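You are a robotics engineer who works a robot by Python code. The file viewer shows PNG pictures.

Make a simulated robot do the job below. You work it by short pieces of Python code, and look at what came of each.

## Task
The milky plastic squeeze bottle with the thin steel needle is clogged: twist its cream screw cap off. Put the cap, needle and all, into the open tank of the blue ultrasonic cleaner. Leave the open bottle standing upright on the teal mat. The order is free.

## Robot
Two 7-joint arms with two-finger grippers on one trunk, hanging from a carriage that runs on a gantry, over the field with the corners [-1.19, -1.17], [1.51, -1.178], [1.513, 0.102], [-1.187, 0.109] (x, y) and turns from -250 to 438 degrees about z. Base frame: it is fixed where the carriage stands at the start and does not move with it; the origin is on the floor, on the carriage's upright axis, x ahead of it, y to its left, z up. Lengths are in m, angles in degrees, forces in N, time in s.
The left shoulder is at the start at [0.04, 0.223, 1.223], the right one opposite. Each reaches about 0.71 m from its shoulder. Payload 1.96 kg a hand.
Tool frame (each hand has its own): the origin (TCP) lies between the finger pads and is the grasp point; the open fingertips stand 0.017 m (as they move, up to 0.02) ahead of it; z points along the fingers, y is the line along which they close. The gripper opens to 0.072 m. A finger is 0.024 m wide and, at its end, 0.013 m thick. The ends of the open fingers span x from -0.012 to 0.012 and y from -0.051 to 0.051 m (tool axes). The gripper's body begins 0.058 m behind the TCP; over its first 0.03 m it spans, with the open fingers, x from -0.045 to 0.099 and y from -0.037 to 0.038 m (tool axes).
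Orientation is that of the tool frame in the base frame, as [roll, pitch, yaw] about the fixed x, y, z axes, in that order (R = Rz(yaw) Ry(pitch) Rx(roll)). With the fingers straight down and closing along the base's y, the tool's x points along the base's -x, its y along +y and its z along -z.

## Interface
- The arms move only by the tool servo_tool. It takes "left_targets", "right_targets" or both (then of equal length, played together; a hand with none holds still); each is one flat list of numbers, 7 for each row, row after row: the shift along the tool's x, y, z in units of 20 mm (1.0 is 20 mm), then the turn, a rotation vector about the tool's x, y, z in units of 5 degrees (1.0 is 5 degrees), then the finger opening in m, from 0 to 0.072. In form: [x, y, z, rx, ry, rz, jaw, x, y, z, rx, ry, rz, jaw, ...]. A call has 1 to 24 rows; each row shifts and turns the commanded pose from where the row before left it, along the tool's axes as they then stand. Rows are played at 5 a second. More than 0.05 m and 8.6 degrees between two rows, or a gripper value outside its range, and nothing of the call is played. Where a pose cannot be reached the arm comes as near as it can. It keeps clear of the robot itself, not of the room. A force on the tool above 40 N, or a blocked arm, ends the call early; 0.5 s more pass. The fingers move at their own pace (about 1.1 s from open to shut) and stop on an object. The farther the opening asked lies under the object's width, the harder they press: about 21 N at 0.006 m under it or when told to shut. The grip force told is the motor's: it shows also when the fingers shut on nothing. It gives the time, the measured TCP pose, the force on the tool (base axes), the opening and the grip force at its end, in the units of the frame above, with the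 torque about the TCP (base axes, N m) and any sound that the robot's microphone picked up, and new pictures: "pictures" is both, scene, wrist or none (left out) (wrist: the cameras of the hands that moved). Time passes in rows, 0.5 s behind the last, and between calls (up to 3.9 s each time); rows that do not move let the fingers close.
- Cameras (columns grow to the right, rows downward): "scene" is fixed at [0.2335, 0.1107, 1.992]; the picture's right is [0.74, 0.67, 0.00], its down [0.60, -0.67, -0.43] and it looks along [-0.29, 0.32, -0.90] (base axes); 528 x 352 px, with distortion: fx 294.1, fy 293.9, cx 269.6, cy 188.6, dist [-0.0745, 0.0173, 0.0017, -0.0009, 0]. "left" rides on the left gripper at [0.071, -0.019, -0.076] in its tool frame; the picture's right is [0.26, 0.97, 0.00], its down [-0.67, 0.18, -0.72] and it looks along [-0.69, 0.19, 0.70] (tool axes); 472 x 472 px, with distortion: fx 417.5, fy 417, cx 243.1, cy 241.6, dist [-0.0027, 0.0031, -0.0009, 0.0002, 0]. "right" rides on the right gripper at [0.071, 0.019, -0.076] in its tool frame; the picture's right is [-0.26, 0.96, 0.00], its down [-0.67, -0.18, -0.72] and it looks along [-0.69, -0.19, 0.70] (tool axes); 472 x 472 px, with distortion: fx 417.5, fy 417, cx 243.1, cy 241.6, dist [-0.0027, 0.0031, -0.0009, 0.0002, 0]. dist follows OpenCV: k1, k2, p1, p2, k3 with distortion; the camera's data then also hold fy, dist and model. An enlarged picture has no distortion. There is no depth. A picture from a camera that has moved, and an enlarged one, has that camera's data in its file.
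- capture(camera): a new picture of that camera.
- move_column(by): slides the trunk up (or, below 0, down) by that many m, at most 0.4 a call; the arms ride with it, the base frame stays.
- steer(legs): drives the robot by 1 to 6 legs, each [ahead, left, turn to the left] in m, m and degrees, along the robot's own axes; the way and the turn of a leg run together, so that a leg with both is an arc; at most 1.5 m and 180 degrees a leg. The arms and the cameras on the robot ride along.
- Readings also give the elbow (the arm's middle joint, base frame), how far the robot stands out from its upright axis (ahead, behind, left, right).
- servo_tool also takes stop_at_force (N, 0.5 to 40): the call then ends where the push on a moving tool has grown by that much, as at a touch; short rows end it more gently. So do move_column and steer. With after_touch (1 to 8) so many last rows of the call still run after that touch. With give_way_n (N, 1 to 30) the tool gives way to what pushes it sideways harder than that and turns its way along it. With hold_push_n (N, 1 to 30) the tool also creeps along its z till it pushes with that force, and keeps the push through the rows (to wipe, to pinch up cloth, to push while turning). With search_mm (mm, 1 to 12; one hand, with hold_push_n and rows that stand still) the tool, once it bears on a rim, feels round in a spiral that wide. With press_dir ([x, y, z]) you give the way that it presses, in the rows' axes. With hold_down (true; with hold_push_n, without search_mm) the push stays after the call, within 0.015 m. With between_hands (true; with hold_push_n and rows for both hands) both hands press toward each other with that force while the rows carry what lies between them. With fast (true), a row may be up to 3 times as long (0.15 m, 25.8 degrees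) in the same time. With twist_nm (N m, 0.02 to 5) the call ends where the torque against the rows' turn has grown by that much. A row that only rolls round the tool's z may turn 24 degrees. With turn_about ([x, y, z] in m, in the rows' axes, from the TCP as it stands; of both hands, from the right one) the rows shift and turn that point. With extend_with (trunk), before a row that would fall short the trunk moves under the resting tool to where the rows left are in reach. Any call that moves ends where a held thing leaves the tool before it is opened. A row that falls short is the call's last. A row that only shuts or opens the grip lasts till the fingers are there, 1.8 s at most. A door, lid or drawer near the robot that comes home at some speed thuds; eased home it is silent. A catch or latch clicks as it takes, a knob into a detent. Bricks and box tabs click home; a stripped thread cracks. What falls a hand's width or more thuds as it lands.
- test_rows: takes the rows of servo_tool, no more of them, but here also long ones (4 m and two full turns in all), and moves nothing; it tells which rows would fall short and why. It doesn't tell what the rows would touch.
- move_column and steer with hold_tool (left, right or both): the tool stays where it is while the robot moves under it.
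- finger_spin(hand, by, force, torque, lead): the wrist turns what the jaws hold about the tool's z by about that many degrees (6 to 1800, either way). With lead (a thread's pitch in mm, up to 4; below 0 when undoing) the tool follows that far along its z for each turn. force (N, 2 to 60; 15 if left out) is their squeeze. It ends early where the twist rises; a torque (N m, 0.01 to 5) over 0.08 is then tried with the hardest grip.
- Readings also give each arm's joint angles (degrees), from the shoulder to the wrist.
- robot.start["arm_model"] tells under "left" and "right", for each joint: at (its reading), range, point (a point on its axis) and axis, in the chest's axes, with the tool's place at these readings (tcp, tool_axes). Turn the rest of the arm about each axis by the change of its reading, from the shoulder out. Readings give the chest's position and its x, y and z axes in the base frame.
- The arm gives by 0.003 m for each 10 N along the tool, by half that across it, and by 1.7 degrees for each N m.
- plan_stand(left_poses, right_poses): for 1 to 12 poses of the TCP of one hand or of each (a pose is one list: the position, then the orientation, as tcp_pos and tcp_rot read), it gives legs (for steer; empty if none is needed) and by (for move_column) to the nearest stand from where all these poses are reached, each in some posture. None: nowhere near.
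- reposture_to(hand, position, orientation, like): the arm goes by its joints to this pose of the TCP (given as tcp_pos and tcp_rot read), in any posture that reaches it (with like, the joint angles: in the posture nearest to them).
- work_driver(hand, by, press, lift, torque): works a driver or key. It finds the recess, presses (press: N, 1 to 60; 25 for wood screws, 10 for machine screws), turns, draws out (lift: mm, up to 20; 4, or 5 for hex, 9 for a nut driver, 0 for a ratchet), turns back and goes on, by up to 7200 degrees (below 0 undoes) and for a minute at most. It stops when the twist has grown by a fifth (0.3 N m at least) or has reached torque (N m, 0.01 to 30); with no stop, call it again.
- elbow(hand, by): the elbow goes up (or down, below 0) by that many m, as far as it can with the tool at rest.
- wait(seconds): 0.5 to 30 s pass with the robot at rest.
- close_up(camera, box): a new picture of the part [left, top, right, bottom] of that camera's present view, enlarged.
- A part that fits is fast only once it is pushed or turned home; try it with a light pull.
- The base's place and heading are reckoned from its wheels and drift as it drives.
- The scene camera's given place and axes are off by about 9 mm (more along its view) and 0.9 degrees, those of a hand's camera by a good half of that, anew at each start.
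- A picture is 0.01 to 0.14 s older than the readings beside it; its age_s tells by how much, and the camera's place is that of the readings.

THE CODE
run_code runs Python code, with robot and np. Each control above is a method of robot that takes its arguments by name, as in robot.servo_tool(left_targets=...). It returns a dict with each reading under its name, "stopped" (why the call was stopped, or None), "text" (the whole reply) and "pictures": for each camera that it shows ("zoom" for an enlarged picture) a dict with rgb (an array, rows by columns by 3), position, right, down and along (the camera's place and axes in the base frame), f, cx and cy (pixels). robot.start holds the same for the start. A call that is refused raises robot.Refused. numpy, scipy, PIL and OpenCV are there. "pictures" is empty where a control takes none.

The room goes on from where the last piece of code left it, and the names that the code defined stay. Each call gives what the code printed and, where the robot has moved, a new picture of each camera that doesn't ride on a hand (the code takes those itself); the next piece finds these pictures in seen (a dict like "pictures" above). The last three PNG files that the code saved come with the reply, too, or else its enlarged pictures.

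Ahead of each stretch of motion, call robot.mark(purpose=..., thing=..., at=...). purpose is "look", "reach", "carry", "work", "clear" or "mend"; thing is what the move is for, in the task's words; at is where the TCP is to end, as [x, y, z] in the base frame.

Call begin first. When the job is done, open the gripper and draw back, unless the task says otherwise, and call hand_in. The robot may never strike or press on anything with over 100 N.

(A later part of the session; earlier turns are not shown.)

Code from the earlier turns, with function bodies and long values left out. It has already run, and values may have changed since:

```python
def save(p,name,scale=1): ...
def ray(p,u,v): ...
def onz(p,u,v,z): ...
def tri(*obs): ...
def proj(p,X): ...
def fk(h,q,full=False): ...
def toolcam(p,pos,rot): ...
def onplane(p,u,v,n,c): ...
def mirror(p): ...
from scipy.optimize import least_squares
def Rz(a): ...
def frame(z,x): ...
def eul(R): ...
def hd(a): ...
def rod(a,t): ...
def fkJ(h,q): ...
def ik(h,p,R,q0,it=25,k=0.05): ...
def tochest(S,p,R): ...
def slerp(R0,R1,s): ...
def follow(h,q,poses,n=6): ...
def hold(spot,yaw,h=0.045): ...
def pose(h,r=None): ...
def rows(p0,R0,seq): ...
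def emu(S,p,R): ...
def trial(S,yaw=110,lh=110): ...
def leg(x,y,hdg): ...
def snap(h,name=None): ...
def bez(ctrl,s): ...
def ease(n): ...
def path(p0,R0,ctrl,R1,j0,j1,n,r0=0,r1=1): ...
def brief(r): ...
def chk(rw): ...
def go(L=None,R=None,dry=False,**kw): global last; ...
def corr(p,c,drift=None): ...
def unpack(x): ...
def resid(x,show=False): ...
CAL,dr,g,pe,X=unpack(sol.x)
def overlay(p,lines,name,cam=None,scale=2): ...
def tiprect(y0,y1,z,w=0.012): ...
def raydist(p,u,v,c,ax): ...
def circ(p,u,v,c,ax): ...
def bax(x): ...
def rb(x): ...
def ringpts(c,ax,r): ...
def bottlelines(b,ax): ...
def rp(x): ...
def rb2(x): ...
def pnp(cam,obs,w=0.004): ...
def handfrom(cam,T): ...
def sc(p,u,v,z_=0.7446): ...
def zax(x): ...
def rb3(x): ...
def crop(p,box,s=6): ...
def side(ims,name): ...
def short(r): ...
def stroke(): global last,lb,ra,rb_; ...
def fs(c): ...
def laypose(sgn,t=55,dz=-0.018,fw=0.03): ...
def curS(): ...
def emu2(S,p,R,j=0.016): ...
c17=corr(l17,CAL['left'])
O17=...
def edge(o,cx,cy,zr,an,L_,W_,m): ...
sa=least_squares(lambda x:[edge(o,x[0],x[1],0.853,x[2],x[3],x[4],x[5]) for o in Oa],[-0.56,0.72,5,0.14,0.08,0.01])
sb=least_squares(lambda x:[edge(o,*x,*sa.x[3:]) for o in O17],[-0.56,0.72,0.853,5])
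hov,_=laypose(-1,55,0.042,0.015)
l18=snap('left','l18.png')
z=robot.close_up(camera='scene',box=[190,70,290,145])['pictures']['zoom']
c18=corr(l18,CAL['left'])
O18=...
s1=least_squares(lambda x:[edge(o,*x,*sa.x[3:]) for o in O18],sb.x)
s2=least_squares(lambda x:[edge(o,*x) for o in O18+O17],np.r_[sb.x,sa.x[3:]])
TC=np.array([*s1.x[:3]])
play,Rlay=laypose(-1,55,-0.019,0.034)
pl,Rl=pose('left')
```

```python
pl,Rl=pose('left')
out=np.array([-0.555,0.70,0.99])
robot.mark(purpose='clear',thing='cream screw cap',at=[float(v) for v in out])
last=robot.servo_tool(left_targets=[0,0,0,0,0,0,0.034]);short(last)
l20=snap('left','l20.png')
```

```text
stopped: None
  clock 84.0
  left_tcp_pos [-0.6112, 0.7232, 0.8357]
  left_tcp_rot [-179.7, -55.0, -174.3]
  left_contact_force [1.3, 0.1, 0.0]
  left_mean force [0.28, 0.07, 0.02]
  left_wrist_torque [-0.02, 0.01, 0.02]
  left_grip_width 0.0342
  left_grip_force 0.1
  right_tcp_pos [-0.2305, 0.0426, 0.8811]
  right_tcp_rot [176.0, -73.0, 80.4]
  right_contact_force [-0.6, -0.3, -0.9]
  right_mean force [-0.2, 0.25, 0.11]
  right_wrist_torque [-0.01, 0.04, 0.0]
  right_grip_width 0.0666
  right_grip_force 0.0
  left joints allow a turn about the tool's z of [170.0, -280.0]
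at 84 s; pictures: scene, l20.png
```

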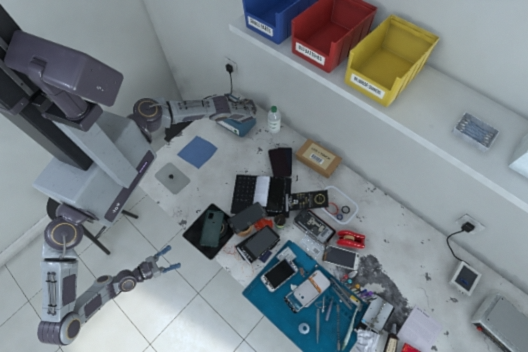

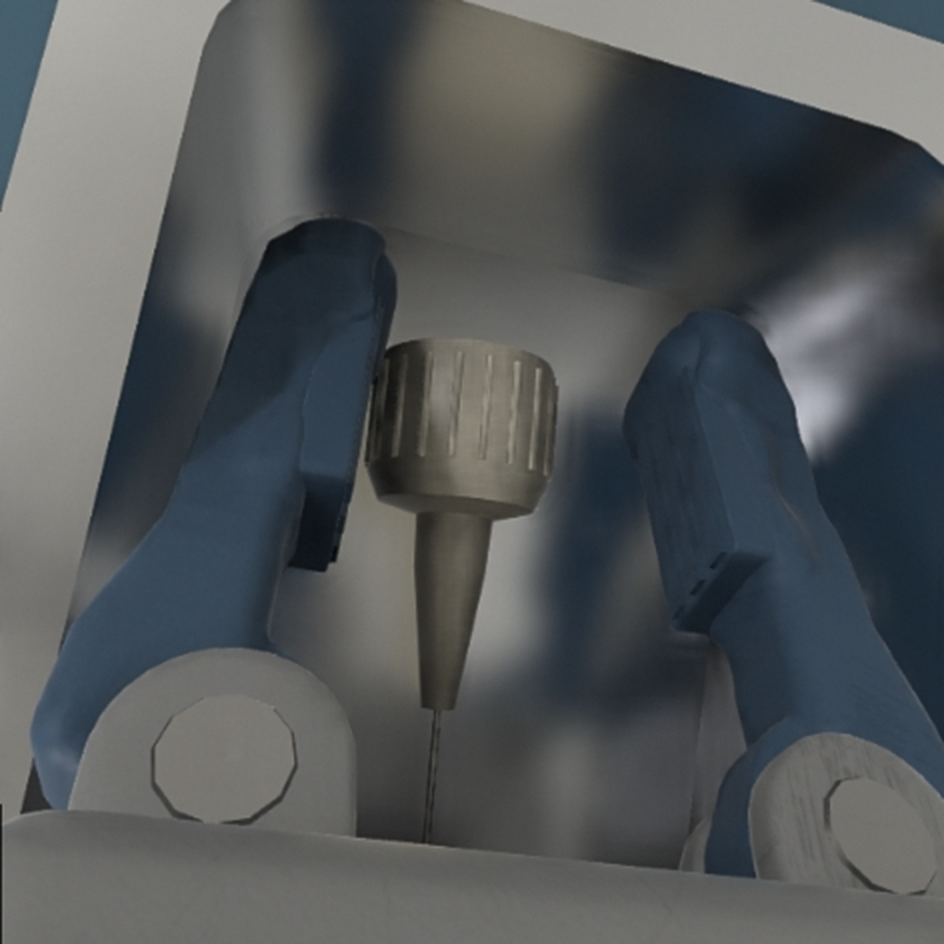

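```python
pl,Rl=pose('left');out=np.array([-0.555,0.715,1.0])
seq=[(p,R,0.034 if p[2]<0.92 else 0.072) for p,R,j in path(pl,Rl,[pl+[0.002,0.001,0.10],out],Rl,0.034,0.034,11)]
robot.mark(purpose='clear',thing='cream screw cap',at=[float(v) for v in out])
go(L=seq)
l21=snap('left','l21.png')
z=robot.close_up(camera='scene',box=[230,240,400,352])['pictures']['zoom'];save(z,'z.png',2)
s9=robot.capture(camera='scene')['pictures']['scene'];save(s9,'s9.png',2.5)
```

```text
[(11, np.float64(0.021), np.float64(0.0))] every row is in reach
stopped: None
clock: 86.7
left_tcp_pos: [-0.5555, 0.7166, 0.9997]
left_tcp_rot: [-179.7, -54.7, -174.3]
left_contact_force: [0.4, 0.5, -0.5]
left_wrist_torque: [-0.03, -0.02, -0.01]
left_grip_width: 0.0718
left_grip_force: 0.0
left_joint angles: [112.1, 39.2, -26.6, 74.9, 56.9, -48.0, -100.3]
left_elbow: [-0.3954, 0.5523, 1.2709]
right_tcp_pos: [-0.2304, 0.0426, 0.8811]
right_tcp_rot: [175.9, -73.0, 80.4]
right_contact_force: [0.3, -0.6, -0.1]
right_wrist_torque: [0.02, 0.0, 0.04]
right_grip_width: 0.0666
right_grip_force: 0.0
right_joint angles: [48.5, 64.3, 41.4, 119.6, -48.6, -9.8, 33.8]
right_elbow: [-0.2179, -0.282, 1.1241]
left joints allow a turn about the tool's z of: [150.0, -290.0]
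trunk travel left (down, up): [-0.546, 0.294]
robot x, y, heading: [-0.4821, 0.1046, 19.0]
stands out: [0.36, 0.094, 0.659, 0.523]
chest position: [-0.4821, 0.1016, 1.2235]
chest axes: [[0.9441, 0.3296, 0.0], [-0.3296, 0.9441, 0.0], [0.0, 0.0, 1.0]]
at 87 s; pictures: scene, l21.png, z.png, s9.png
```

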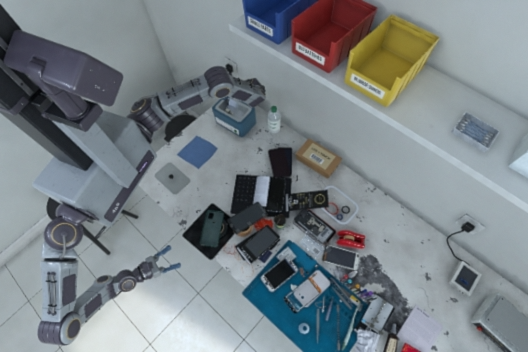

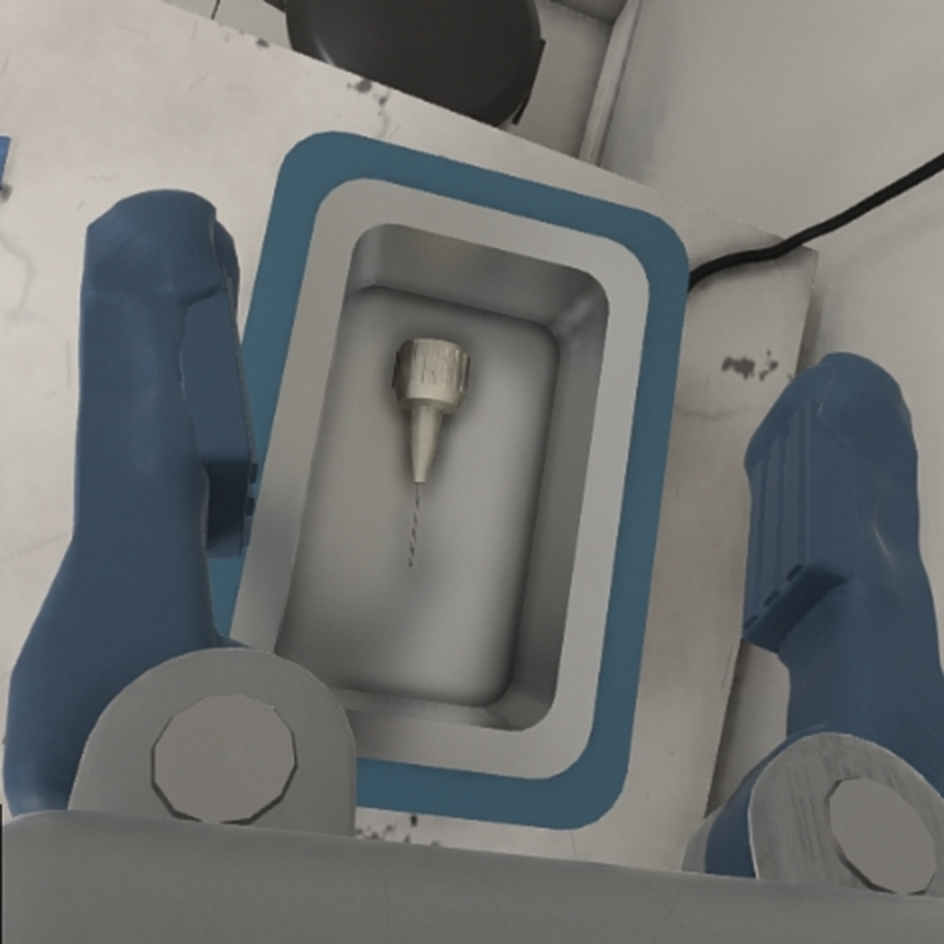

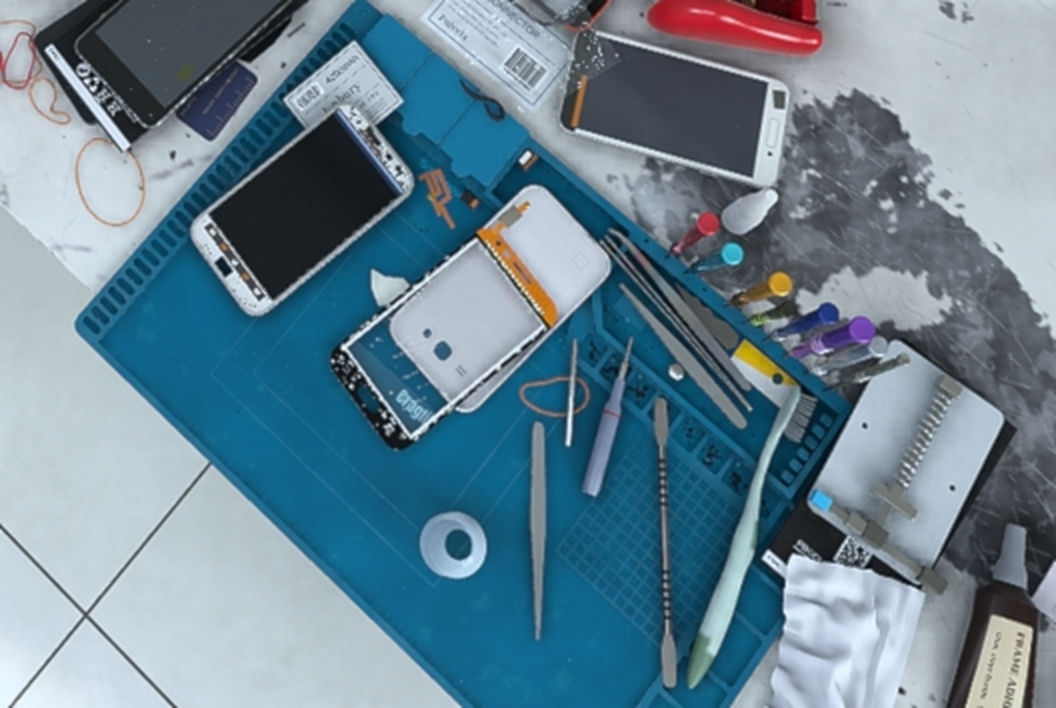

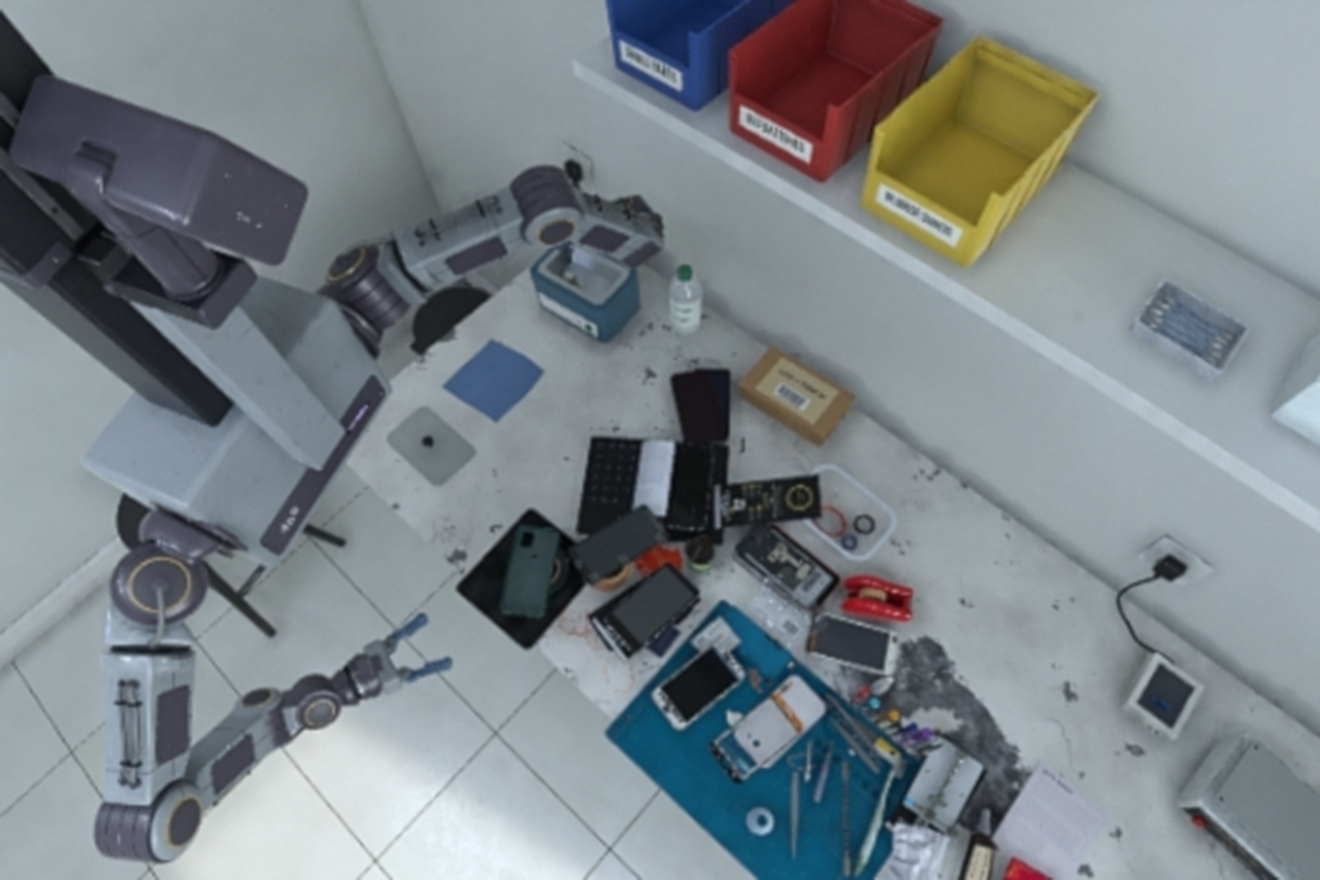

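Request:
hand_in()

```text
Handed in.
```

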